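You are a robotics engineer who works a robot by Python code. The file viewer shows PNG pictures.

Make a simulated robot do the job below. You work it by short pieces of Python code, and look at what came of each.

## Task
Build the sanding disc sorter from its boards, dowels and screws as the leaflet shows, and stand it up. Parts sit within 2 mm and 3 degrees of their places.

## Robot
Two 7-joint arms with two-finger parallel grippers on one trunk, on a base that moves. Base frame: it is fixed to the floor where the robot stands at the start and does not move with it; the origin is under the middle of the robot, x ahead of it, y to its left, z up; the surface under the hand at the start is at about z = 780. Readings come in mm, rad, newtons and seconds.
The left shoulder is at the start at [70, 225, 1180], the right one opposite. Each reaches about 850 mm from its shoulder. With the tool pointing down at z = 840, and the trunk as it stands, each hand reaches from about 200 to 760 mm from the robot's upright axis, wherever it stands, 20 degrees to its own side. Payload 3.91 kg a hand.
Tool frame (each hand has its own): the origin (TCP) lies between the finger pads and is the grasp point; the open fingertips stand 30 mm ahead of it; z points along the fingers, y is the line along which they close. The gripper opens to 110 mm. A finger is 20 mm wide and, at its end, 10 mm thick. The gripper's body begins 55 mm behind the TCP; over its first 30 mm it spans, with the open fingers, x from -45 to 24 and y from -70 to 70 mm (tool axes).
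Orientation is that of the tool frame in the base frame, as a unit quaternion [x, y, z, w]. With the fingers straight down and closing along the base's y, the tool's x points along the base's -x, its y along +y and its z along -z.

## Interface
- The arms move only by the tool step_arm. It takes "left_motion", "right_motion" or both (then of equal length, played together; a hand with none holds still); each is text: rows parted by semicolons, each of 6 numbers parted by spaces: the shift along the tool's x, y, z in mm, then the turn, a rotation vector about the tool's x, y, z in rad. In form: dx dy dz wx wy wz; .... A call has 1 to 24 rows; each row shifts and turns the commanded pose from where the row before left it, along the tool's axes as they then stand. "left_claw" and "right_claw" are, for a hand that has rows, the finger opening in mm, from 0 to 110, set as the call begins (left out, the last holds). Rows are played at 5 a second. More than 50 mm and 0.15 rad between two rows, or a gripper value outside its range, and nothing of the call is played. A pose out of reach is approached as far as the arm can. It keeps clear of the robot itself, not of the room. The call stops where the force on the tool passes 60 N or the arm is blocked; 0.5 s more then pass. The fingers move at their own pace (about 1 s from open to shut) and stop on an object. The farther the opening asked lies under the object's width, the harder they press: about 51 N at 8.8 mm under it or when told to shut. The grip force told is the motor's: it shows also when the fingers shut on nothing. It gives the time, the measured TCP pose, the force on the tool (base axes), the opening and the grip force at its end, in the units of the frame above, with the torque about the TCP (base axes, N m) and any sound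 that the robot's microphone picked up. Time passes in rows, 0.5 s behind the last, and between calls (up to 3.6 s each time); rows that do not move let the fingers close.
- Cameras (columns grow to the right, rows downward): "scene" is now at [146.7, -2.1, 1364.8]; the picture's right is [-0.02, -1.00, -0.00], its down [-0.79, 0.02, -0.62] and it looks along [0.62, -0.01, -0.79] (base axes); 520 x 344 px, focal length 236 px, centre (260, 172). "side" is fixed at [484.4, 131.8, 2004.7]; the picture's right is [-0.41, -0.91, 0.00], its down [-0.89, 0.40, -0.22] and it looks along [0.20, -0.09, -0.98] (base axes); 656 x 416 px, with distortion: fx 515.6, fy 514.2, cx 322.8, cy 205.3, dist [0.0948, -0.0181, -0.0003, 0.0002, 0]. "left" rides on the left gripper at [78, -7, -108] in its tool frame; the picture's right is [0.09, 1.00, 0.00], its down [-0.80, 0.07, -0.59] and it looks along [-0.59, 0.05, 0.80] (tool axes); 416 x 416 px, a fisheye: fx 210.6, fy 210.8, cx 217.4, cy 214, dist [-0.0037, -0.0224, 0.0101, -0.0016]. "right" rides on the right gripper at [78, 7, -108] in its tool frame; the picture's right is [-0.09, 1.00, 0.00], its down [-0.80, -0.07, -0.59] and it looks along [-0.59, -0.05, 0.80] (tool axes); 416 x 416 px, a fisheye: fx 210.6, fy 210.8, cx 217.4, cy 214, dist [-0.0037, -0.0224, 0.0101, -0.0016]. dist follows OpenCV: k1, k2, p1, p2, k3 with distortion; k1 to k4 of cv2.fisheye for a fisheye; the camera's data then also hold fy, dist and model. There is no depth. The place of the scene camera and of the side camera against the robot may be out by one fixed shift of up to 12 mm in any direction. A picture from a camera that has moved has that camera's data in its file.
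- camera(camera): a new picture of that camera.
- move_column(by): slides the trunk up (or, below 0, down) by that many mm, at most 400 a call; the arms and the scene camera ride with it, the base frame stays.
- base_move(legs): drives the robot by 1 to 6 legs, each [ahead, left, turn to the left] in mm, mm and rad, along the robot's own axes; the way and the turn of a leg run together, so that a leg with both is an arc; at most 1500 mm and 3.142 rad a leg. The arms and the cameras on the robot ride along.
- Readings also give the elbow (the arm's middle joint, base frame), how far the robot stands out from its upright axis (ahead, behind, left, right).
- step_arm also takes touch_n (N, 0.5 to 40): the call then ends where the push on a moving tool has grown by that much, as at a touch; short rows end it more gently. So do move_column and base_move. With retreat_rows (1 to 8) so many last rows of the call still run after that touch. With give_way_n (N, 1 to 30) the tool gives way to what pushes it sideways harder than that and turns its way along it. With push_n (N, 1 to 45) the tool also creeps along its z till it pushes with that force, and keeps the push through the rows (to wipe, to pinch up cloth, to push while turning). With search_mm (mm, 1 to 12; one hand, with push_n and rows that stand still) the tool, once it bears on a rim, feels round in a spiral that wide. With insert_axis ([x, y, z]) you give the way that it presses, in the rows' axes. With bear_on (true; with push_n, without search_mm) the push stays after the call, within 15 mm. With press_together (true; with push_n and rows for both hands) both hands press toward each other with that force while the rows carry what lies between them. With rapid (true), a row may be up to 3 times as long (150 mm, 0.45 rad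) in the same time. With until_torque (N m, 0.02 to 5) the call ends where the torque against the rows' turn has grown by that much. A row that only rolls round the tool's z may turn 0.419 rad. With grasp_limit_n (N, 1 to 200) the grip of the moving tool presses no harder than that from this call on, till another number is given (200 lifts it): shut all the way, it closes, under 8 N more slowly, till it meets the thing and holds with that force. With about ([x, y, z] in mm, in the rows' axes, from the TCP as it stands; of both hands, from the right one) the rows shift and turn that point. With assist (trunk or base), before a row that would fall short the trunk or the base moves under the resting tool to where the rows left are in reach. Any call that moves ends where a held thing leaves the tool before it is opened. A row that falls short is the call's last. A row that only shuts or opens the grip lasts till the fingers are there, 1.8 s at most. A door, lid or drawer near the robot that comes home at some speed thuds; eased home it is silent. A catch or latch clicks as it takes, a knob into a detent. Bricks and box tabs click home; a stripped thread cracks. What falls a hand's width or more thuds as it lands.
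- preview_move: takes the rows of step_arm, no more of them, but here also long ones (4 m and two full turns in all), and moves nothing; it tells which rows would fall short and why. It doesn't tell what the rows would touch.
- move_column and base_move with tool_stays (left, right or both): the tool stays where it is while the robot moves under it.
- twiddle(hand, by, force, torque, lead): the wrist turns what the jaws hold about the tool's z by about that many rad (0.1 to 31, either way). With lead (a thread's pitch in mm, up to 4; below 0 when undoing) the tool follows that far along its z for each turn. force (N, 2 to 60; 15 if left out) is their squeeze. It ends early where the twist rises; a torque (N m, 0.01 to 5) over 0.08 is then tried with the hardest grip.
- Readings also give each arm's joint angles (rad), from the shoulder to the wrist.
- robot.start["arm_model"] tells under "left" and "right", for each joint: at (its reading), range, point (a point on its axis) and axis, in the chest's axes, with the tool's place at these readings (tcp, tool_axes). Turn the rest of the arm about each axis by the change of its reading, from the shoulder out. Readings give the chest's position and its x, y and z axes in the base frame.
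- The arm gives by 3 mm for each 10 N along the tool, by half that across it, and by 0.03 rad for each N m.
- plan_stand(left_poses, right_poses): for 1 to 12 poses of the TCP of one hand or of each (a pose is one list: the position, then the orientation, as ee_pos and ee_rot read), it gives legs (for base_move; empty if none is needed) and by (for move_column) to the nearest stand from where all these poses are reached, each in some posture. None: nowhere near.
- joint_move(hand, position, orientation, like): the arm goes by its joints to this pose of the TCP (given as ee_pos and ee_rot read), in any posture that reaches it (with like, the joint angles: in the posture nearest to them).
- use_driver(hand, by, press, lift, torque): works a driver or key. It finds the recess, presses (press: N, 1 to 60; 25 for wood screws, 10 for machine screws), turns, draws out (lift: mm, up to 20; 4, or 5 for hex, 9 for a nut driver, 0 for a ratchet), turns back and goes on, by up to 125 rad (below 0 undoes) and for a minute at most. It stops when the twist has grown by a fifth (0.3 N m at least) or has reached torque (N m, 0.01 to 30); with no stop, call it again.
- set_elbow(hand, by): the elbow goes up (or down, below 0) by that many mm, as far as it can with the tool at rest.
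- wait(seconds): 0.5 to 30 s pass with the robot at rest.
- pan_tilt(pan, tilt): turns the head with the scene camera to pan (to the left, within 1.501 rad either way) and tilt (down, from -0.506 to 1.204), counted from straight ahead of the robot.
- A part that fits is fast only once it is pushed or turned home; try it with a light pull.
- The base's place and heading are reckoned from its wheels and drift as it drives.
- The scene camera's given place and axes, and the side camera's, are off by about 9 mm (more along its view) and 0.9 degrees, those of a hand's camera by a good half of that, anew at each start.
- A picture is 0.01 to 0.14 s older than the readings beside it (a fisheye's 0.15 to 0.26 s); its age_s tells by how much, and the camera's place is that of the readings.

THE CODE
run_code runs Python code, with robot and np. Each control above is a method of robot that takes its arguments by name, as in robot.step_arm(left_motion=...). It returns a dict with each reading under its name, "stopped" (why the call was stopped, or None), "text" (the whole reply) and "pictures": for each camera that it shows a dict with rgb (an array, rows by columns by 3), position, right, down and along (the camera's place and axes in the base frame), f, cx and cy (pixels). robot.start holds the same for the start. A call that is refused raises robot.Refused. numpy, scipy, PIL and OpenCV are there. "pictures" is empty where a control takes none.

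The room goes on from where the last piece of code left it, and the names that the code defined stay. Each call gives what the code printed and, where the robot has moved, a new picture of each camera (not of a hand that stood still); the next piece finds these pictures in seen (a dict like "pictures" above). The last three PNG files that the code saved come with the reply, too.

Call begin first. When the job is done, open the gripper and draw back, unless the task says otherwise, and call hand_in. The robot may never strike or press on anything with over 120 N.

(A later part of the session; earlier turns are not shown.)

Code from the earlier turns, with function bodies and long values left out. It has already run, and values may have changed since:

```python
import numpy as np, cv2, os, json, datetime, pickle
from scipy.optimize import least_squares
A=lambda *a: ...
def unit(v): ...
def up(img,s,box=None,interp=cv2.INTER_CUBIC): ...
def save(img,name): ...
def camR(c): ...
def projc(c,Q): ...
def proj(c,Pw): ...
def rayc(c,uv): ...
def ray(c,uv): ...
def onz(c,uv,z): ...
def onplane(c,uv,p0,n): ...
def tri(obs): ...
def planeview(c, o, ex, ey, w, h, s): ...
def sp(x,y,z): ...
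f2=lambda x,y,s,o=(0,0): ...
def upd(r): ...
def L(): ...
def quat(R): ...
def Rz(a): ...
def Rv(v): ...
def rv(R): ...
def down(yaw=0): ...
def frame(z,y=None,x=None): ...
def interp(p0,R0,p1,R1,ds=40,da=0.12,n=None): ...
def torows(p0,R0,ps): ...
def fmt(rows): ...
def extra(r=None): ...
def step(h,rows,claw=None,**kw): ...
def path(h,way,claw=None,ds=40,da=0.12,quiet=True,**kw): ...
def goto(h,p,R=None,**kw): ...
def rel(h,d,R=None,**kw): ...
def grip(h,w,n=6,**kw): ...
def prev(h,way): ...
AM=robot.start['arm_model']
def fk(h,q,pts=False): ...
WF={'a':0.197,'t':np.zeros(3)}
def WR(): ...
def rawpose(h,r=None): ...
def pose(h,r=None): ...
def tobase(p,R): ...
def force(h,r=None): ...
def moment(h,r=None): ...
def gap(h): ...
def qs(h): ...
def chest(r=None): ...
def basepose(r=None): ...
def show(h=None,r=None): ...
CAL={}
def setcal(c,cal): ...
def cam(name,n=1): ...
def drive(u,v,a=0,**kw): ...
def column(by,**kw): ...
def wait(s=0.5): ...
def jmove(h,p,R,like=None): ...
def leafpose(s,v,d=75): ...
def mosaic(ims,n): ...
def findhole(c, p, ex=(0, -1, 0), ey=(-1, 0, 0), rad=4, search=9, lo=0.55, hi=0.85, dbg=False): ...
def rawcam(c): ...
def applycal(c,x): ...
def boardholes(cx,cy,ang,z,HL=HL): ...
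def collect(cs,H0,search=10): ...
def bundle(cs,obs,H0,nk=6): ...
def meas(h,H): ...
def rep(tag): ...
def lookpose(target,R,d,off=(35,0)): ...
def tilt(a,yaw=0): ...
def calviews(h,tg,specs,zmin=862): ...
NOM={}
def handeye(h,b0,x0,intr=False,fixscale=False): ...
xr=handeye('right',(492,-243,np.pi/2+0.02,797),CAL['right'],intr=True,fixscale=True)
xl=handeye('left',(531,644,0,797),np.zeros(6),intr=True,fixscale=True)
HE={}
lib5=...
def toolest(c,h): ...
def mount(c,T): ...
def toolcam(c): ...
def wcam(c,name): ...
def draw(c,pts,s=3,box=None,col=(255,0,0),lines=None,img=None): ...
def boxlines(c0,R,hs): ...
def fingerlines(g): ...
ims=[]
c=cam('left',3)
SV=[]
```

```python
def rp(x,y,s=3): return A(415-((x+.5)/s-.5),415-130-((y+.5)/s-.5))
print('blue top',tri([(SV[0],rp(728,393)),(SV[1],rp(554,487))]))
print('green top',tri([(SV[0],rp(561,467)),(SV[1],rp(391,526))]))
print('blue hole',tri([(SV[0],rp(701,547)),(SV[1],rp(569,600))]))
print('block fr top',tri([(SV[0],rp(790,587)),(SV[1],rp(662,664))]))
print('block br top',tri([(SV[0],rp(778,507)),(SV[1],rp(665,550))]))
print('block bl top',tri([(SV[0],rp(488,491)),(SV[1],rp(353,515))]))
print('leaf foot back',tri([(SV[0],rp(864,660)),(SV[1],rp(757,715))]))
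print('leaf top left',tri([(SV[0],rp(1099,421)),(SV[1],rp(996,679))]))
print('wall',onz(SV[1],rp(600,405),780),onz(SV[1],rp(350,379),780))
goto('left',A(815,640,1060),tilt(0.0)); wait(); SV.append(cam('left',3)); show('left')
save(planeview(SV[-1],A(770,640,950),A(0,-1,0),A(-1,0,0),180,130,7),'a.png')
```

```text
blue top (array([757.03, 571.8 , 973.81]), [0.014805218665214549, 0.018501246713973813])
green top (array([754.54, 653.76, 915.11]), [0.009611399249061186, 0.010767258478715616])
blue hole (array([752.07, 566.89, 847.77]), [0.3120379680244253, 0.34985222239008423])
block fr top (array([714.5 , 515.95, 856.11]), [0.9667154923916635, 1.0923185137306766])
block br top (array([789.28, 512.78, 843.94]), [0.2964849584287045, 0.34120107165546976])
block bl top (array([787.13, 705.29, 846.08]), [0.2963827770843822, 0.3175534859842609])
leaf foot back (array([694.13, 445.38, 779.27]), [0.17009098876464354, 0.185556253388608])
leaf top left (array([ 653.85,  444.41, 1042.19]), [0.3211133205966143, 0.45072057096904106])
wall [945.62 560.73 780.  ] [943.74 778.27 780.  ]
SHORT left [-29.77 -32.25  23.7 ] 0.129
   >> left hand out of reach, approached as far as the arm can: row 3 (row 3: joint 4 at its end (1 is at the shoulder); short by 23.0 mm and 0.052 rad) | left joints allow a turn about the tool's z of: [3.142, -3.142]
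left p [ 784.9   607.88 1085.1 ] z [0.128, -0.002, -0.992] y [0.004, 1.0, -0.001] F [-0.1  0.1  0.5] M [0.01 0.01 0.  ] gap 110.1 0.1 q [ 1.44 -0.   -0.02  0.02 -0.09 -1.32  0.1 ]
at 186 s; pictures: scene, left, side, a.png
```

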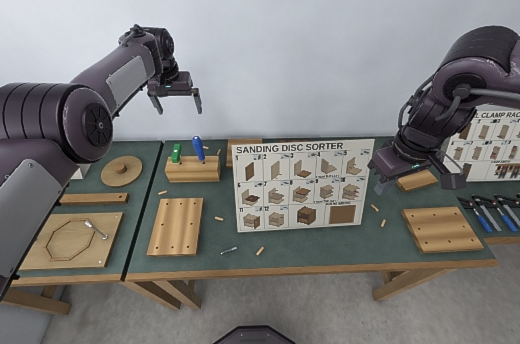

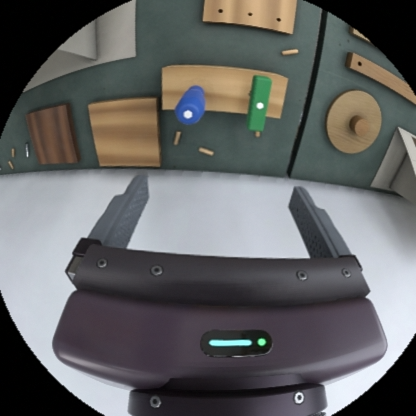

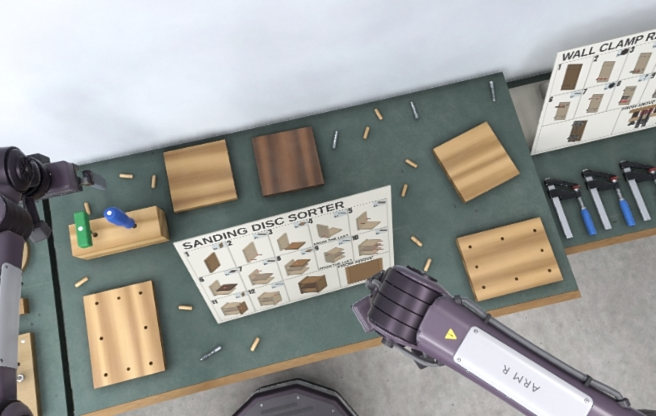

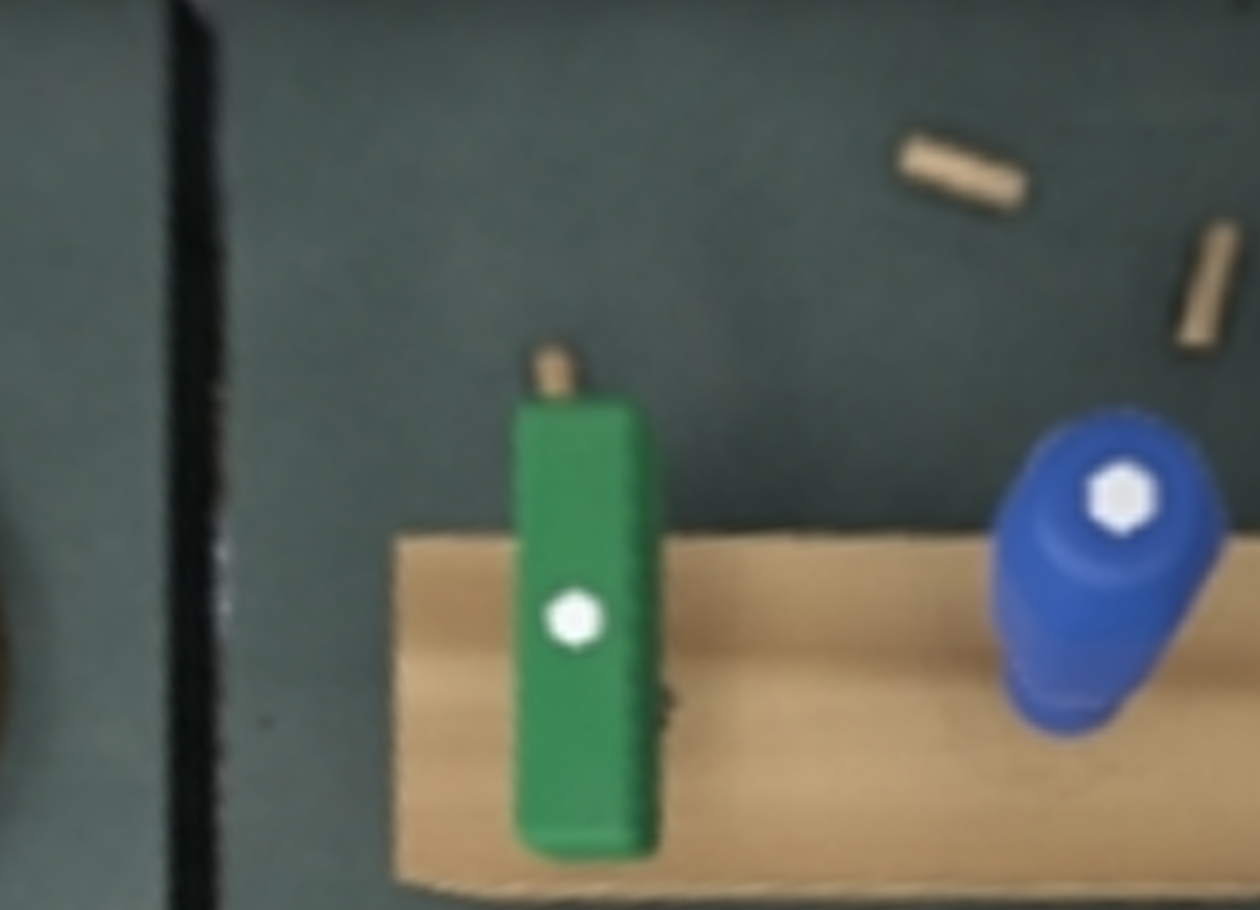

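```python
lib6=r'''
RNG=np.array(AM['left']['range'])
_AX={h:[unit(a) for a in AM[h]['axis']] for h in AM}
def _rod(a,t):
    K=np.array([[0,-a[2],a[1]],[a[2],0,-a[0]],[-a[1],a[0],0]]); return np.eye(3)+np.sin(t)*K+(1-np.cos(t))*K@K
def fk(h,q,pts=False):
    m=AM[h]; R=np.eye(3); t=np.zeros(3); out=[]; axs=[]
    for i in range(7):
        a=_AX[h][i]; p=np.array(m['point'][i]); Ri=_rod(a,q[i]-m['at'][i])
        out.append(R@p+t); axs.append(R@a)
        t=R@(p-Ri@p)+t; R=R@Ri
    p=R@np.array(m['tcp'])+t; Rt=R@np.array(m['tool_axes']).T
    return (p,Rt,np.array(out),np.array(axs)) if pts else (p,Rt)
def chestat(u,v,z,a=0): return A(u,v,z)+Rz(a)@A(5,0,0),Rz(a)
def ik(h,p,R,q0,ch=None,it=60,center=0.15):
    c,Rc=ch or chest(); pt=Rc.T@(A(p)-c); Rt=Rc.T@R; q=np.array(q0,float)
    mid=RNG.mean(1); half=(RNG[:,1]-RNG[:,0])/2
    for k in range(it):
        pp,RR,P_,Ax=fk(h,q,True); e=np.r_[(pt-pp)/300,rv(Rt@RR.T)]
        J=np.vstack([np.cross(Ax,pp-P_).T/300,Ax.T])
        free=np.ones(7)
        for rep in range(2):
            Jf=J*free; Jp=Jf.T@np.linalg.inv(Jf@Jf.T+1e-4*np.eye(6))
            s=(q-mid)/half; g=-s**7*free*(center if k<it-8 else 0)
            dq=Jp@e+(np.eye(7)-Jp@Jf)@g*free
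            hit=((q<=RNG[:,0]+1e-6)&(dq<0))|((q>=RNG[:,1]-1e-6)&(dq>0))
            if not hit.any(): break
            free[hit]=0
        m=np.abs(dq).max()
        if m>0.3: dq*=0.3/m
        q=np.clip(q+dq,RNG[:,0],RNG[:,1])
        if m<2e-3 and np.abs(e).max()<1e-3: break
    pp,RR=fk(h,q); err=np.linalg.norm(pt-pp)+300*np.linalg.norm(rv(Rt@RR.T))
    return q,err,np.min(np.minimum(q-RNG[:,0],RNG[:,1]-q))
QN=A(1.8,0.9,-2.1,1.6,-1.1,0.1,1.5)
def iks(h,p,R,ch=None,seeds=None):
    out=[]
    for q0 in seeds or [QN,QN*A(1,1,1,1,1,1,-1),A(1.0,1.0,-1.2,1.6,-0.3,-0.8,1.2),A(1.0,1.0,-1.2,1.6,-0.3,-0.8,-1.5),A(0.5,0.4,-0.3,1.6,0,-0.5,0)]:
        q,e,m=ik(h,p,R,q0,ch)
        if e<2 and not any(np.abs(q-o[0]).max()<0.3 for o in out): out.append((q,round(float(m),2)))
    return sorted(out,key=lambda o:-o[1])
def armpts(h,q,ch=None):
    c,Rc=ch or chest(); return fk(h,q,True)[2]@Rc.T+c
'''
exec(lib6)
print(prev('left',[(A(650,620,1150),tilt(0.2))]))
goto('left',A(650,620,1150),tilt(0.2)); show('left'); print(L()['left_elbow'])
print(iks('left',A(520,620,1150),tilt(0.2)))
```

```text
left hand would fall short: row 1 (row 1: joint 5, 6 at its end (1 is at the shoulder); short by 61.0 mm and 0.035 rad; another posture of the arm reaches the last pose; with assist the robot looks for a place from which the rows are in reach)
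SHORT left [ 51.59  -4.98 -26.3 ] 0.029
   >> left hand out of reach, approached as far as the arm can: row 3 (row 3: joint 5, 6 at its end (1 is at the shoulder); short by 23.0 mm and 0.017 rad) | left joints allow a turn about the tool's z of: [0.0, -4.014]
left p [ 701.59  615.02 1123.7 ] z [0.17, -0.001, -0.985] y [0.002, 1.0, -0.001] F [ 0.7 -0.6 -0.4] M [-0.02 -0.    0.01] gap 110.1 0.0 q [ 1.09 -0.1   0.55  0.8  -1.49 -2.05  1.19]
[483.1, 513.7, 1233.8]
[(array([ 2.04,  0.88, -1.99,  1.94, -1.32,  0.08,  2.61]), 0.15)]
at 189 s; pictures: scene, left, side
```

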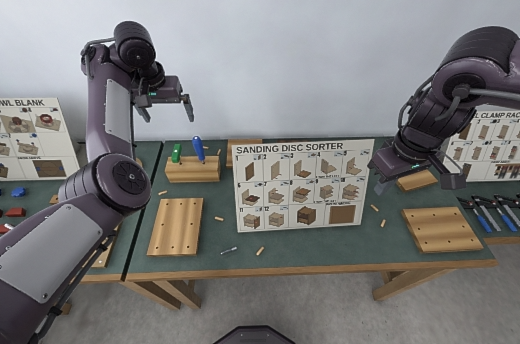

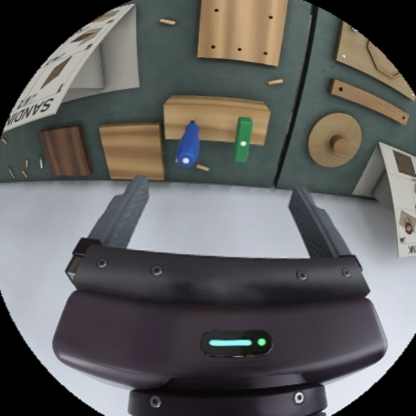

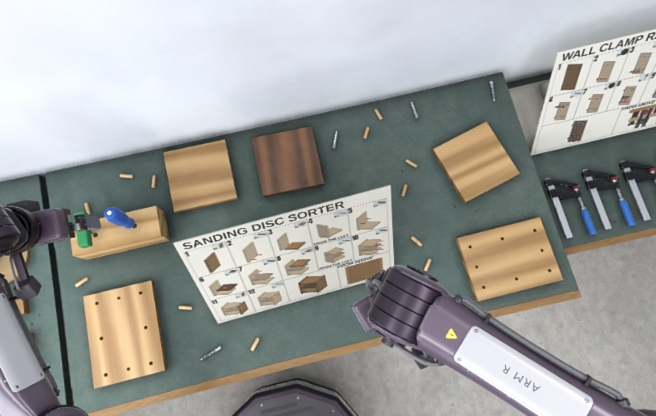

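```python
drive(-220,400,0)
r=jmove('left',A(290,620,1130),tilt(0.1),like=A(2.0,0.85,-2.05,1.8,-1.3,0.1,2.4)); show(); extra()
```

```text
left p [ 289.77  619.91 1130.8 ] z [0.099, -0.002, -0.995] y [0.004, 1.0, -0.002] F [-0.   0.2 -0.4] M [-0.03  0.01 -0.04] gap 110.1 0.0 q [ 1.92  0.8  -1.93  1.77 -1.36  0.13  2.52]
right p [ 214.42  108.47 1119.6 ] z [-0.002, 0.001, -1.0] y [-0.308, 0.951, 0.002] F [ 0.6 -0.8 -0.5] M [-0.01 -0.01 -0.01] gap 0.0 38.7 q [ 2.1   1.06 -2.14  1.99 -1.38  0.19  2.13]
base [-220.239, 396.359, 0.003] chest z 1360.8 t 196.8
at 197 s; pictures: scene, right, left, side
```

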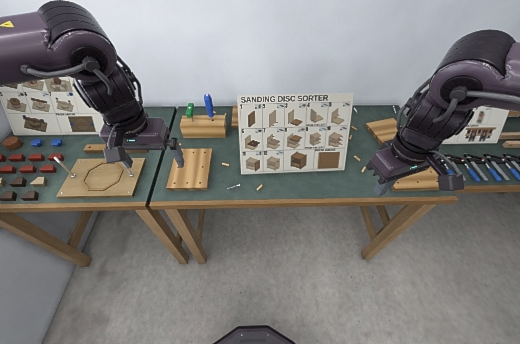

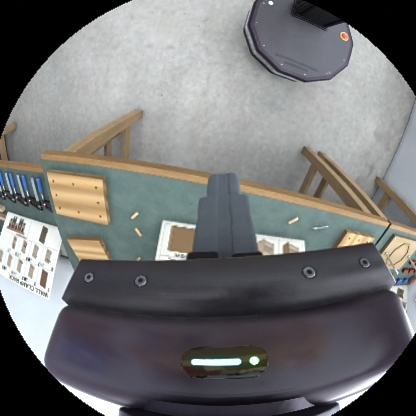

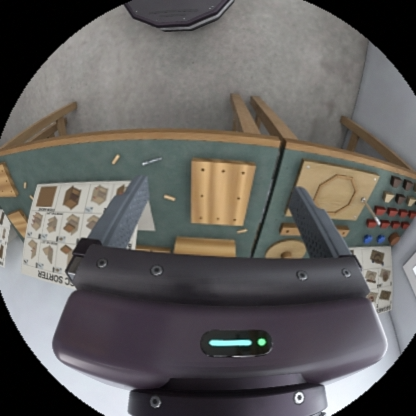

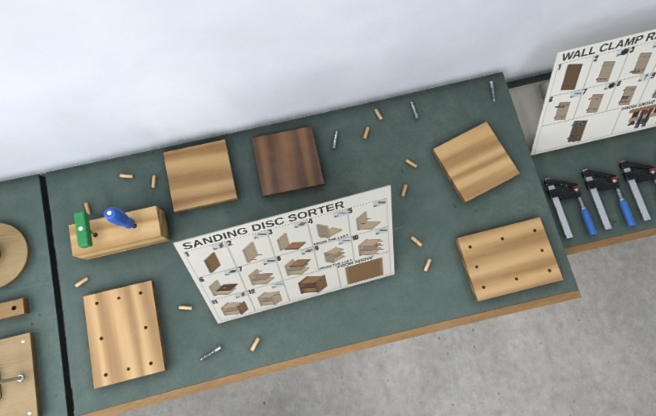

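```python
CAL.pop('right',None)
S1=cam('side',4)
HR=boardholes(492.8,-243.6,np.pi/2+0.0237,797.6); HLf=boardholes(531.2,641.8,-0.0035,797.4)
pts=[];uvs=[]
for Hs,off in((HR,A(0,15,0)),(HLf,A(-5,20,0))):
    for p in Hs:
        f=findhole(S1,p+off,search=14,lo=0.5,hi=0.9); pts.append(p); uvs.append(f['uv'])
for p,uv in((A(757,571.8,973.8),f2(272,532,2.5)),(A(754.5,653.8,915.1),f2(201,571,2.5)),(A(653.85,444.4,1042.2),f2(433,606,2.5))):
    pts.append(p);uvs.append(uv)
pts=np.array(pts);uvs=np.array(uvs)
s=least_squares(lambda x:np.r_[(proj(applycal(S1,x),pts)-uvs).ravel(),x[:3]/100],np.zeros(6),loss='soft_l1',f_scale=0.3,x_scale=[1,1,1,.001,.001,.001]); print(s.x, s.fun[:-3].reshape(-1,2).T)
SIDE=applycal(S1,s.x)
def side(n=2):
    c=dict(SIDE); c['rgb']=np.mean([robot.camera(camera='side')['pictures']['side']['rgb'].astype(float) for i in range(n)],0).round().astype(np.uint8); return c
def ortho(c,u0,u1,v0,v1,z,s,grid=100):
    im=planeview(c,A((u0+u1)/2,(v0+v1)/2,z),A(0,-1,0),A(-1,0,0),v1-v0,u1-u0,s)
    if grid:
        for v in np.arange(np.ceil(v0/grid)*grid,v1,grid):
            x=int((v1-v)*s); cv2.line(im,(x,0),(x,8),(255,255,0),1); cv2.putText(im,str(int(v)),(x+2,20),0,0.45,(255,255,0),1)
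            for u in np.arange(np.ceil(u0/grid)*grid,u1,grid): cv2.drawMarker(im,(x,int((u1-u)*s)),(255,255,0),cv2.MARKER_CROSS,5,1)
        for u in np.arange(np.ceil(u0/grid)*grid,u1,grid):
            y=int((u1-u)*s); cv2.putText(im,str(int(u)),(2,y+4),0,0.45,(255,255,0),1)
    return im
save(ortho(SIDE,340,980,-460,820,784,1.25),'a.png')
ims=[]
for pan in(-1.3,1.3):
    upd(robot.pan_tilt(pan=pan,tilt=0.7)); ims.append(up(cam('scene')['rgb'],1.5))
upd(robot.pan_tilt(pan=0,tilt=0.95))
save(mosaic(ims,2),'b.png')
c=cam('right'); save(ortho(c,-100,700,-600,1000,0,0.8),'c.png')
```

```text
[10.68 -7.46 10.67 -0.    0.01  0.  ] [[ 0.11  0.08  0.08  0.01  0.01 -0.13 -0.05 -0.18 -0.21 -0.12 -0.15 -0.08 -0.13  0.03  0.1   0.04  0.75  0.31 -0.03]
 [-0.11 -0.12  0.04 -0.1   0.02 -0.07 -0.01  0.01  0.15  0.05 -0.06  0.11 -0.06  0.05 -0.02 -0.1  -0.08 -0.06  0.59]]
at 203 s; pictures: scene, side, a.png, b.png, c.png
```

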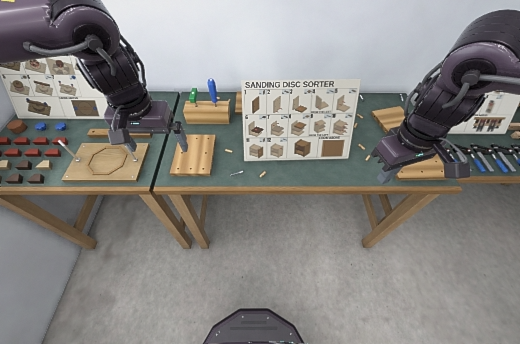

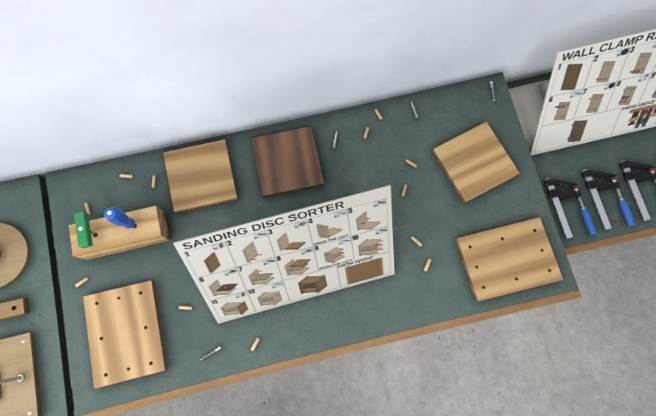

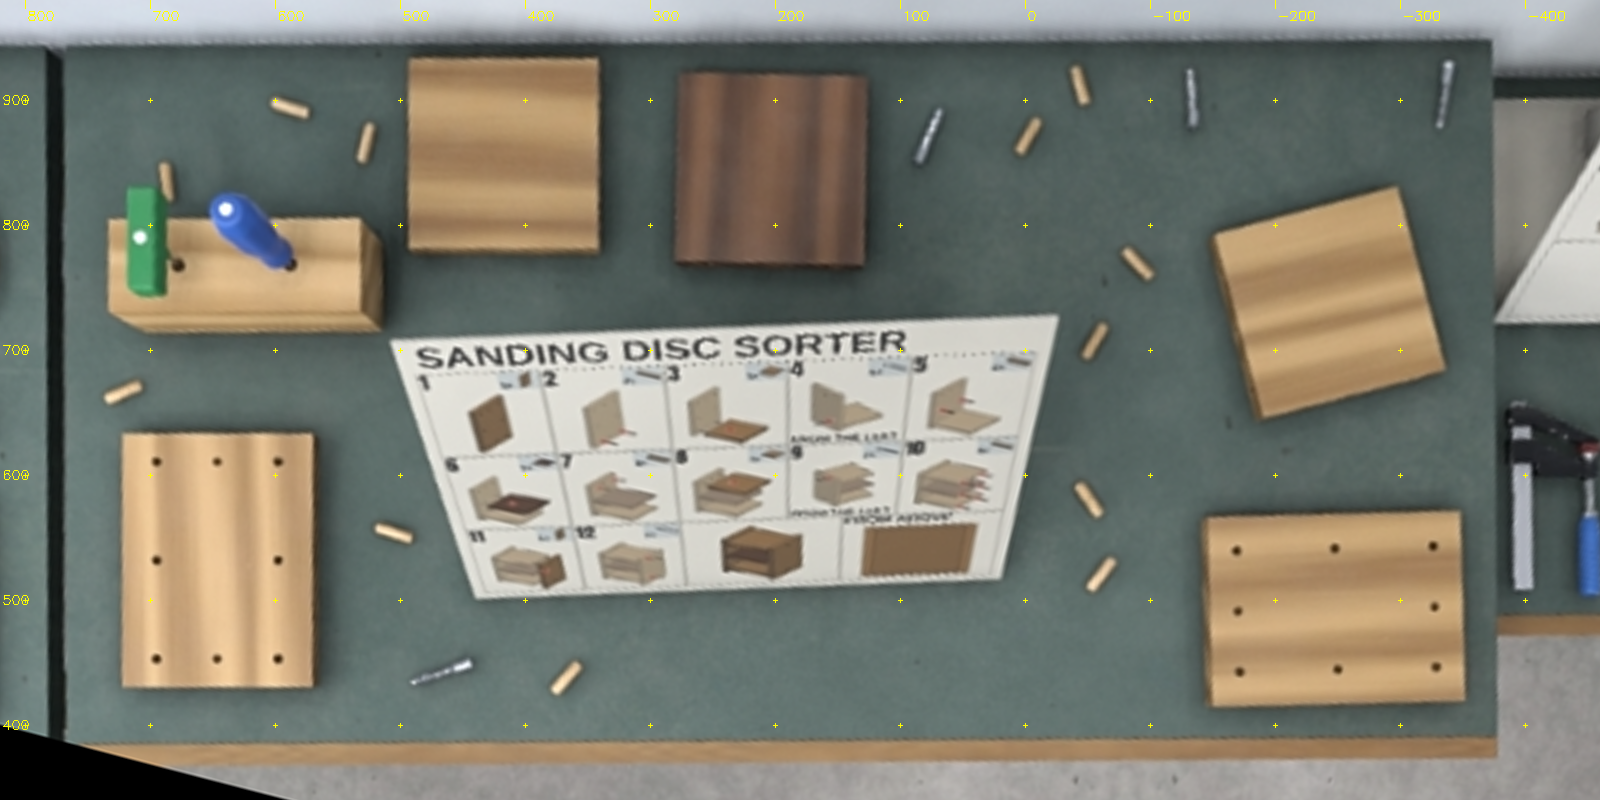

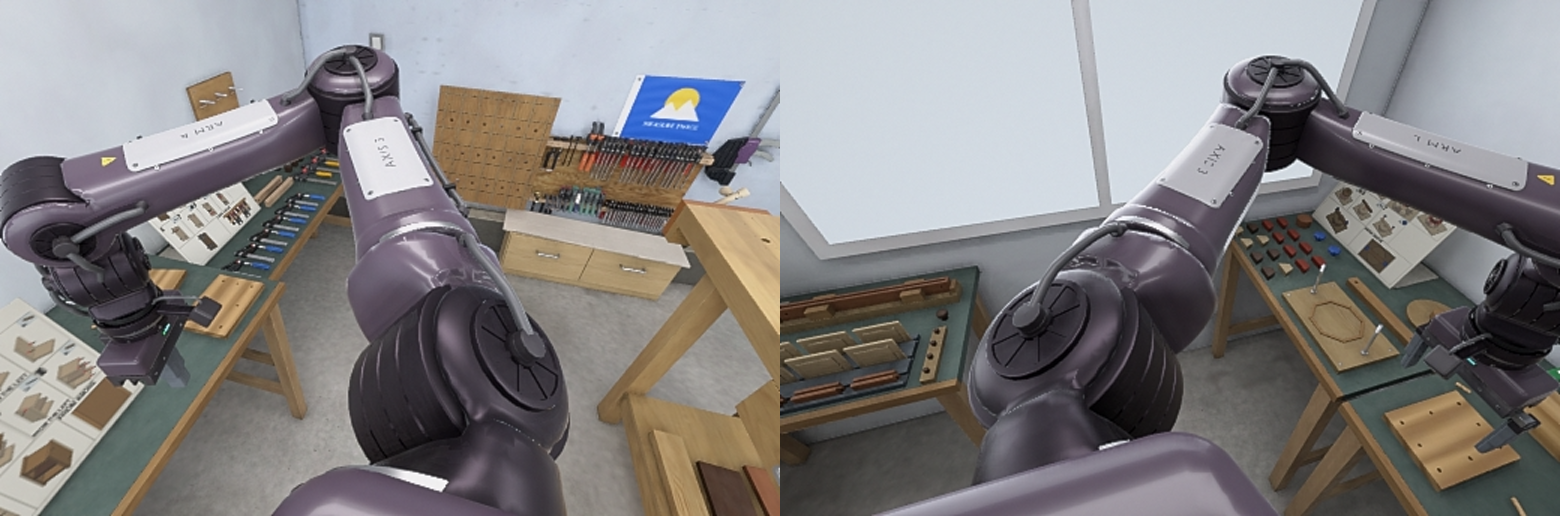

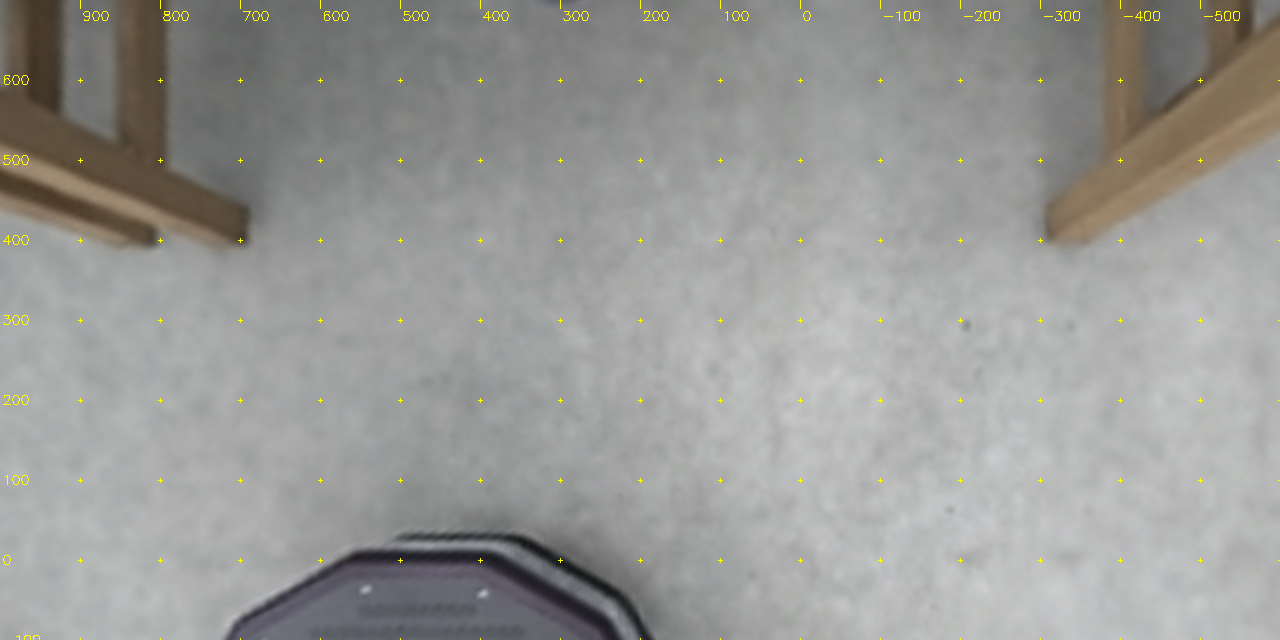

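```python
upd(robot.pan_tilt(pan=-1.5,tilt=0.7)); c=cam('scene'); save(up(c['rgb'],2.5),'a.png'); cb=c
save(ortho(c,-1400,600,-1600,400,0,0.6,200),'b.png')
upd(robot.pan_tilt(pan=0,tilt=0.95))
```

```text
at 207 s; pictures: scene, side, a.png, b.png
```

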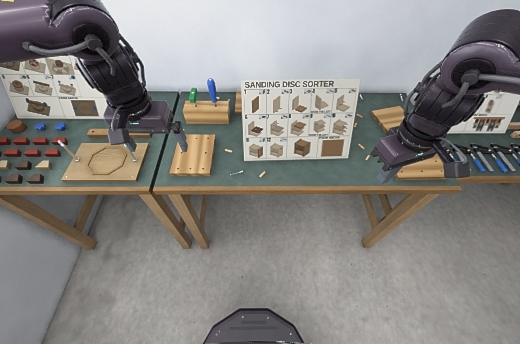

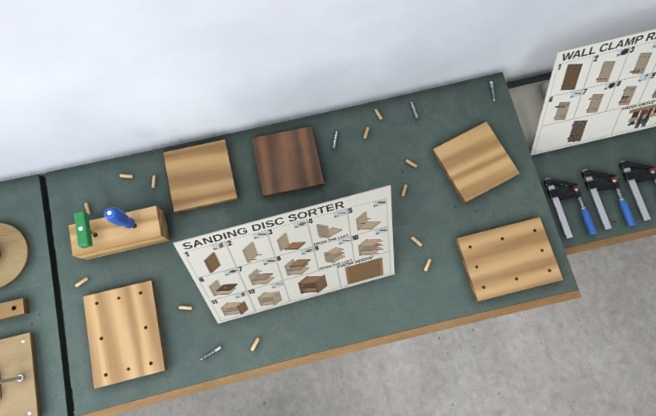

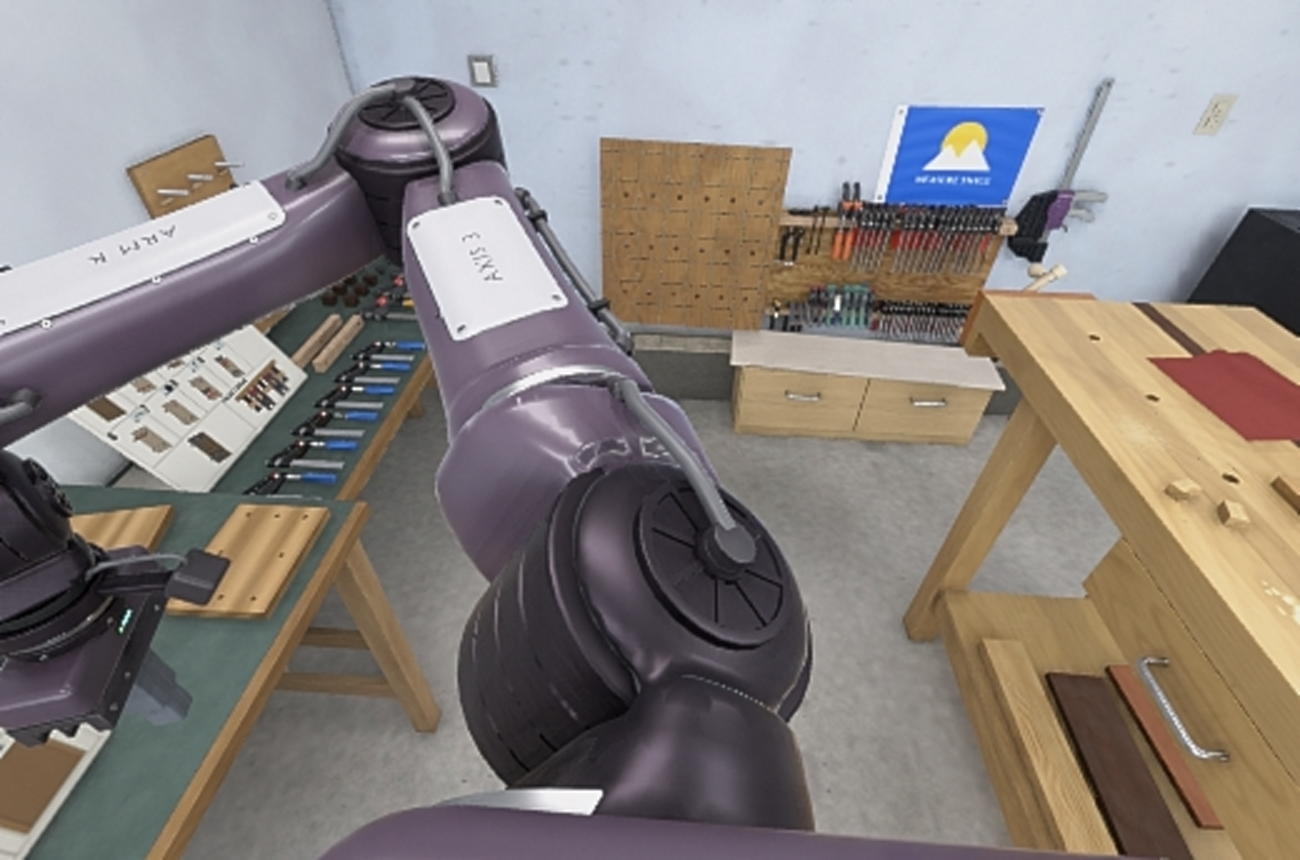

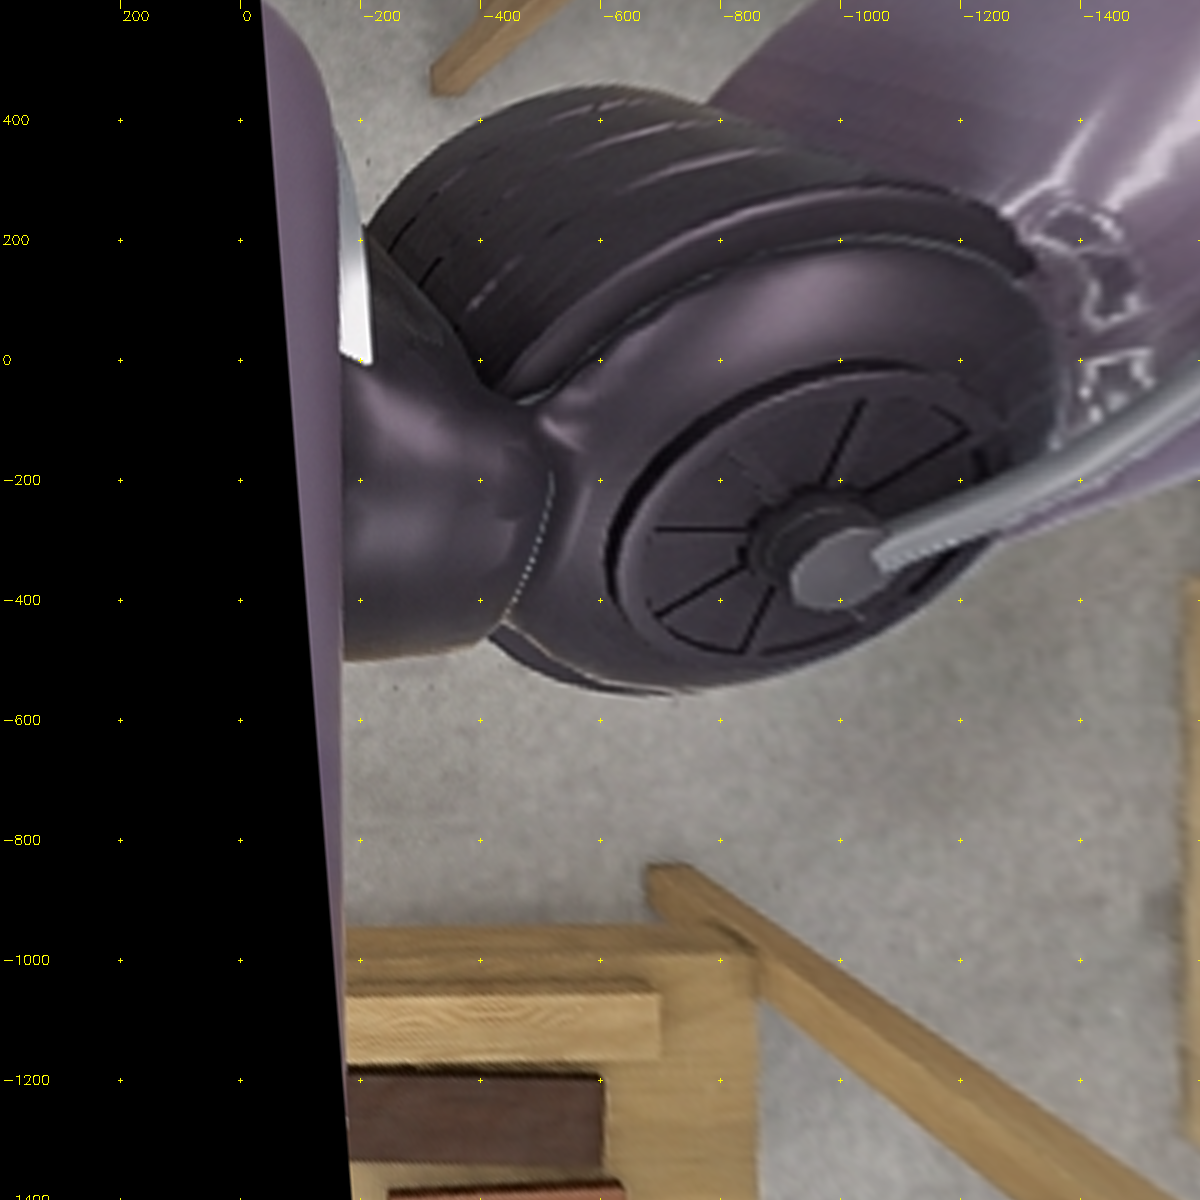

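```python
lib7=r'''
I3=np.eye(3)
def aabb(u0,u1,v0,v1,z0,z1): return (A((u0+u1)/2,(v0+v1)/2,(z0+z1)/2),I3,A((u1-u0)/2,(v1-v0)/2,(z1-z0)/2))
_lR=Rz(0.038)@Rv([0,0.531,0])
OBS={'table':aabb(385,950,-377,1800,735,780),'wall':aabb(947,1100,-2000,2000,0,2500),
 'leaf':(A(587,231,910),_lR,A(5,215,155)),'leafback':aabb(600,712,18,447,780,900),'leafback2':aabb(650,690,100,360,780,1030),
 'block':aabb(713,790,512,707,780,848),'blue':aabb(737,775,552,590,848,976),'green':aabb(712,796,642,666,848,917),
 'nleaf':aabb(700,947,-900,-380,600,1020),'nright':aabb(420,947,-1800,-385,600,780),'nleftstuff':aabb(385,947,800,1800,780,900)}
def sdist(Pp,box):
    c,R,hs=box; q=np.abs((Pp-c)@R)-hs
    return np.linalg.norm(np.maximum(q,0),axis=-1)+np.minimum(q.max(-1),0)
def _grid(x,y,z,st=12):
    f=lambda a:np.linspace(a[0],a[1],max(2,int(np.ceil((a[1]-a[0])/st))+1))
    G=np.array(np.meshgrid(f(x),f(y),f(z))).reshape(3,-1).T
    m=(G[:,0]==x[0])|(G[:,0]==x[1])|(G[:,1]==y[0])|(G[:,1]==y[1])|(G[:,2]==z[0])|(G[:,2]==z[1])
    return G[m]
HB=[((-45,26),(-70,70),(-110,-55)),((60,98),(-28,28),(-132,-90))]
_cyl=np.array([[r*np.cos(a),r*np.sin(a),z] for z,r in((-115,45),(-135,45),(-155,55),(-175,58),(-195,58),(-215,58),(-235,50)) for a in np.linspace(0,2*np.pi,20,endpoint=False)])
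_body=np.vstack([_grid(*b) for b in HB]+[_cyl])
def fingerpts(g):
    f=np.vstack([_grid((-10,10),(g/2,g/2+10),(0,30),10),_grid((-10,10),(g/2,g/2+16),(-55,0),12)])
    return np.vstack([f,f*A(1,-1,1)])
HELD={'left':None,'right':None}
class Unsafe(Exception): pass
def clearance(h,ps,g=None,skip=(),arm=True,ch=None,q=None):
    g=gap(h) if g is None else g; out={}; F=fingerpts(g); q=qs(h) if q is None else q
    for p,R in ps:
        parts={'fing':(F@R.T+p,0),'body':(_body@R.T+p,0)}
        if HELD[h] is not None: parts['held']=(HELD[h]@R.T+p,0)
        if arm:
            q,e,m=ik(h,p,R,q,ch,it=14); J=armpts(h,q,ch)
            t=np.linspace(0,1,8)[:,None]
            parts['arm']=(np.vstack([J[3]+t*(J[4]-J[3]),J[1]+t*(J[3]-J[1])]),58)
        for o,b in OBS.items():
            for n,(Pp,r) in parts.items():
                k=n+'-'+o
                if o in skip or k in skip or n in skip: continue
                d=sdist(Pp,b).min()-r
                if d<out.get(k,1e9): out[k]=d
    return out
def check(h,ps,g=None,skip=(),margin=8,**kw):
    cl=clearance(h,ps,g,skip,**kw); bad={k:round(float(d),1) for k,d in cl.items() if d<margin}
    if bad: raise Unsafe('%s too near: %s'%(h,bad))
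def plan(h,way,ds=40,da=0.12):
    p0,R0=pose(h); ps=[]; ws=[]; p,R=p0,R0
    for q,Q in way:
        q=p if q is None else A(q); Q=R if Q is None else Q
        ps+=interp(p,R,q,Q,ds,da); ws.append((q,Q)); p,R=q,Q
    return p0,R0,ps,ws
def path(h,way,claw=None,ds=40,da=0.12,skip=(),margin=8,pv=True,quiet=False,settle=0,**kw):
    p0,R0,ps,ws=plan(h,way,ds,da)
    sub=ps[::max(1,len(ps)//14)]+[ps[-1]]
    check(h,sub,max(gap(h),claw or 0),skip,margin)
    rows=torows(p0,R0,ps)
    if pv:
        t=robot.preview_move(**{h+'_motion':fmt(rows if len(rows)<=24 else torows(p0,R0,ws))})['text']
        if not t.startswith('every'): raise Unsafe(t)
    rows+=[np.zeros(6)]*settle
    for i in range(0,len(rows),24):
        r=step(h,rows[i:i+24],claw,**kw)
        if r['stopped']:
            if not quiet: print('STOPPED',r['stopped'][:150]); extra(r)
            return r
    p,R=ws[-1]; pm,Rm=pose(h); e=np.linalg.norm(pm-p); ea=np.linalg.norm(rv(Rm.T@R))
    if (e>5 or ea>0.03) and not quiet: print('SHORT',h,pm-p,round(ea,3)); extra(r)
    return r
def path2(wl,wr,cl=None,cr=None,ds=40,da=0.12,skip=(),margin=8,pv=True,**kw):
    assert len(wl)==len(wr)
    cur={h:pose(h) for h in('left','right')}; st=dict(cur); ps={'left':[],'right':[]}; ws={'left':[],'right':[]}
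    for a,b in zip(wl,wr):
        tg={}
        for h,(q,Q) in(('left',a),('right',b)): tg[h]=(cur[h][0] if q is None else A(q),cur[h][1] if Q is None else Q)
        n=max(len(interp(*cur[h],*tg[h],ds,da)) for h in tg)
        for h in tg: ps[h]+=interp(*cur[h],*tg[h],n=n); ws[h].append(tg[h])
        cur=tg
    rows={h:torows(*st[h],ps[h]) for h in ps}; n=len(rows['left'])
    for h,c in(('left',cl),('right',cr)): check(h,ps[h][::max(1,n//12)]+[ps[h][-1]],max(gap(h),c or 0),skip,margin)
    if pv:
        t=robot.preview_move(**{h+'_motion':fmt(rows[h] if n<=24 else torows(*st[h],ws[h])) for h in ps})['text']
        if not t.startswith('every'): raise Unsafe(t)
    for i in range(0,n,24):
        a={h+'_motion':fmt(rows[h][i:i+24]) for h in ps}
        if cl is not None: a['left_claw']=cl
        if cr is not None: a['right_claw']=cr
        r=upd(robot.step_arm(**a,**kw))
        if r['stopped']: print('STOPPED',r['stopped'][:150]); extra(r); return r
    for h in ps:
        pm,Rm=pose(h); e=np.linalg.norm(pm-cur[h][0]); ea=np.linalg.norm(rv(Rm.T@cur[h][1]))
        if e>5 or ea>0.03: print('SHORT',h,pm-cur[h][0],round(ea,3)); extra(r)
    return r
def extra(r=None):
    r=r or L()
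    keys=('t:','left_','right_','trunk travel','robot x','stands out','chest','head pan','left joints','right joints')
    s=[l for l in r['text'].split('\n') if not l.startswith(keys) and l.strip()]
    if s: print('   >>',' | '.join(s))
def checkride(d,skip=(),margin=15):
    d=A(d); n=max(2,int(np.linalg.norm(d)/30)); c,Rc=chest()
    for h in('left','right'):
        p,R=pose(h); J=armpts(h,qs(h)); t=np.linspace(0,1,8)[:,None]; arm=np.vstack([J[3]+t*(J[4]-J[3]),J[1]+t*(J[3]-J[1])])
        check(h,[(p+d*k/n,R) for k in range(1,n+1)],None,skip,margin,arm=False)
        for o,b in OBS.items():
            if o in skip: continue
            dd=min(sdist(arm+d*k/n,b).min() for k in range(1,n+1))-58
            if dd<margin: raise Unsafe('%s arm near %s %.0f'%(h,o,dd))
def drive(u,v,a=0,skip=(),margin=15,**kw):
    b=basepose(); da=a-b[2]
    if u>115 and (v<-25 or v>410): raise Unsafe('table legs')
    if u>230 or u<-420: raise Unsafe('base range')
    if 'tool_stays' not in kw: checkride(A(u-b[0],v-b[1],0),skip,margin)
    d=Rz(-b[2])@A(u-b[0],v-b[1],0); legs=[]
    if abs(da)>0.02:
        legs.append([0,0,float(da)]); d=Rz(-da)@d
    if np.linalg.norm(d)>2: legs.append([float(d[0]),float(d[1]),0])
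    if not legs: return L()
    r=upd(robot.base_move(legs=legs,**kw))
    if r['stopped']: print('STOPPED',r['stopped']); extra(r)
    return r
def column(by,skip=(),margin=15,**kw):
    if 'tool_stays' not in kw: checkride(A(0,0,by),skip,margin)
    r=upd(robot.move_column(by=float(by),**kw))
    if r['stopped']: print('STOPPED',r['stopped']); extra(r)
    return r
def colto(z,**kw):
    by=z-chest()[0][2]
    if abs(by)>8: return column(by,**kw)
SG={'left':1,'right':-1}
OTHER={'left':'right','right':'left'}
def nudge(h,d=(0,0,0),w=(0,0,0),ds=20,settle=1,**kw):
    # relative move given in bench axes
    p,R=pose(h); ps=interp(p,R,p+A(d),Rv(w)@R,ds,0.1)
    return step(h,torows(p,R,ps)+[np.zeros(6)]*settle,**kw)
def tnudge(h,d=(0,0,0),w=(0,0,0),ds=20,settle=1,**kw):
    # relative move given in tool axes
    ps=interp(np.zeros(3),I3,A(d),Rv(w),ds,0.1)
    return step(h,torows(np.zeros(3),I3,ps)+[np.zeros(6)]*settle,**kw)
'''
exec(lib7)
def hoposes(a,X,ang=np.pi/4):
    s=SG[a]; zA=A(0,-s*np.sin(ang),-np.cos(ang)); xA=A(0,s*np.cos(ang),-np.sin(ang))
    RA=frame(zA,x=xA); RB=frame(xA,x=A(-1,0,0))
    return RA,RB
ch=chestat(0,0,1250)
for dx in(400,450,500):
  for dz in(-330,-260,-200):
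    X=A(dx,0,1250+dz); RA,RB=hoposes('left',X)
    print(dx,dz,iks('left',X-RA[:,2]*27,RA,ch)[:1],iks('right',X-RB[:,2]*45,RB,ch)[:1])
```

```text
400 -330 [(array([ 0.98,  0.89, -1.29,  2.  , -0.88,  0.04,  0.93]), 0.51)] [(array([ 1.08,  0.94, -1.38,  2.03, -0.85,  0.1 ,  2.54]), 0.47)]
400 -260 [(array([ 1.11,  0.91, -1.22,  2.09, -0.99,  0.11,  1.1 ]), 0.42)] [(array([ 0.95,  0.89, -0.97,  2.1 , -1.14,  0.1 ,  2.64]), 0.32)]
400 -200 [(array([ 1.32,  0.93, -1.25,  2.14, -1.01,  0.22,  1.26]), 0.37)] [(array([ 1.32,  0.97, -1.21,  2.16, -1.04,  0.26,  2.83]), 0.17)]
450 -330 [(array([ 1.33,  0.82, -1.68,  1.84, -0.69,  0.21,  1.  ]), 0.67)] [(array([ 1.11,  0.85, -1.34,  1.84, -0.91,  0.17,  2.48]), 0.53)]
450 -260 [(array([ 1.49,  0.86, -1.65,  1.93, -0.76,  0.28,  1.14]), 0.58)] [(array([ 1.23,  0.87, -1.28,  1.92, -1.  ,  0.23,  2.62]), 0.39)]
450 -200 [(array([ 1.64,  0.87, -1.63,  1.97, -0.81,  0.36,  1.25]), 0.54)] [(array([ 1.35,  0.87, -1.23,  1.95, -1.08,  0.3 ,  2.73]), 0.27)]
500 -330 [(array([ 1.37,  0.72, -1.68,  1.64, -0.71,  0.32,  0.96]), 0.75)] [(array([ 1.15,  0.74, -1.33,  1.63, -0.96,  0.24,  2.4 ]), 0.51)]
500 -260 [(array([ 1.51,  0.76, -1.66,  1.73, -0.78,  0.37,  1.08]), 0.69)] [(array([ 1.28,  0.77, -1.3 ,  1.71, -1.04,  0.29,  2.53]), 0.42)]
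500 -200 [(array([ 1.65,  0.77, -1.64,  1.77, -0.83,  0.44,  1.18]), 0.63)] [(array([ 1.41,  0.77, -1.28,  1.74, -1.11,  0.36,  2.62]), 0.36)]
at 207 s; pictures: none, as the robot has not moved
```

```python
lib8=r'''
def findrod(c,p,kind='dowel',W=70,z=None,dbg=None):
    z=z or (784 if kind=='dowel' else 784); s=6; o=A(p[0],p[1],z)
    im=planeview(c,o,A(0,-1,0),A(-1,0,0),W,W,s).astype(np.float32)
    if kind=='dowel':
        sc=(im[...,0]-im[...,1])/(im[...,0]+im[...,1]+20); m=sc>0.005
    else:
        g=cv2.GaussianBlur(im,(0,0),3); sc=(g[...,0]+g[...,2]-2*g[...,1])/(g.sum(-1)+30); bg=np.median(sc); m=sc>bg*0.4
    m=cv2.morphologyEx(m.astype(np.uint8),cv2.MORPH_OPEN,np.ones((5,5),np.uint8))
    n,lab,st,cen=cv2.connectedComponentsWithStats(m)
    best=None
    for k in range(1,n):
        area=st[k,4]/s/s
        if not(130<area<480): continue
        d=np.hypot(*(cen[k]/s-W/2))
        if best is None or d<best[0]: best=(d,k)
    if best is None:
        if dbg: save(im.clip(0,255),dbg)
        return None
    jj,ii=np.nonzero(lab==best[1]); Pp=np.c_[o[0]-(jj/s-W/2),o[1]-(ii/s-W/2)]
    m0=Pp.mean(0); w,V=np.linalg.eigh(np.cov((Pp-m0).T)); d=V[:,1]; t=(Pp-m0)@d; nn=(Pp-m0)@V[:,0]
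    t0,t1=np.percentile(t,[0.3,99.7])
    out=dict(p=np.r_[m0+d*(t0+t1)/2,z],d=np.r_[d,0],len=t1-t0,wid=np.sqrt(w[0]*12))
    im=im.clip(0,255).astype(np.uint8)
    for tt in(t0,t1):
        q=m0+d*tt; cv2.drawMarker(im,(int((o[1]-q[1]+W/2)*s),int((o[0]-q[0]+W/2)*s)),(255,0,0),cv2.MARKER_CROSS,11,1)
    out['im']=im
    return out
def yawof(R): return np.arctan2(-R[1,0],-R[0,0])
def pickyaw(h,d,pref=None):
    pref=-SG[h]*0.8 if pref is None else pref
    y=np.arctan2(d[1],d[0]); return pref+((y-pref+np.pi/2)%np.pi-np.pi/2)
'''
exec(lib8)
drive(-100,-220,0)
colto(1250)
path2([(A(380,-40,960),tilt(0,-0.62))],[(A(350,-430,1000),tilt(0,0.3))],cl=24,cr=30)
drive(20,-220,0); 
goto('left',A(528,-66,850),tilt(0,-0.62),settle=2); show()
c=cam('left',2)
f1=findrod(c,(521,-61)); f2_=findrod(c,(580,-51))
for f in(f1,f2_): print(f and {k:v for k,v in f.items() if k!='im'})
save(mosaic([f['im'] for f in(f1,f2_) if f],2),'a.png')
```

```text
left p [526.62 -65.59 850.1 ] z [-0.001, -0.004, -1.0] y [0.581, 0.814, -0.004] F [-0.  -0.4  0. ] M [-0.03  0.03 -0.03] gap 23.8 0.1 q [ 1.66  0.47 -2.17  1.54 -1.01  0.09  2.02]
right p [ 474.35 -432.11  998.9 ] z [-0.002, 0.001, -1.0] y [-0.293, 0.956, 0.002] F [ 0.4  0.1 -0.5] M [-0.02  0.01  0.04] gap 30.1 0.1 q [ 1.99  0.81 -2.06  1.94 -1.31  0.2   2.35]
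base [25.39, -217.13, -0.002] chest z 1252.6 t 217.9
{'p': array([523.69, -63.01, 784.  ]), 'd': array([-0.79,  0.61,  0.  ]), 'len': np.float64(33.08535160963815), 'wid': np.float64(9.425934080086112)}
None
at 218 s; pictures: scene, right, left, side, a.png
```

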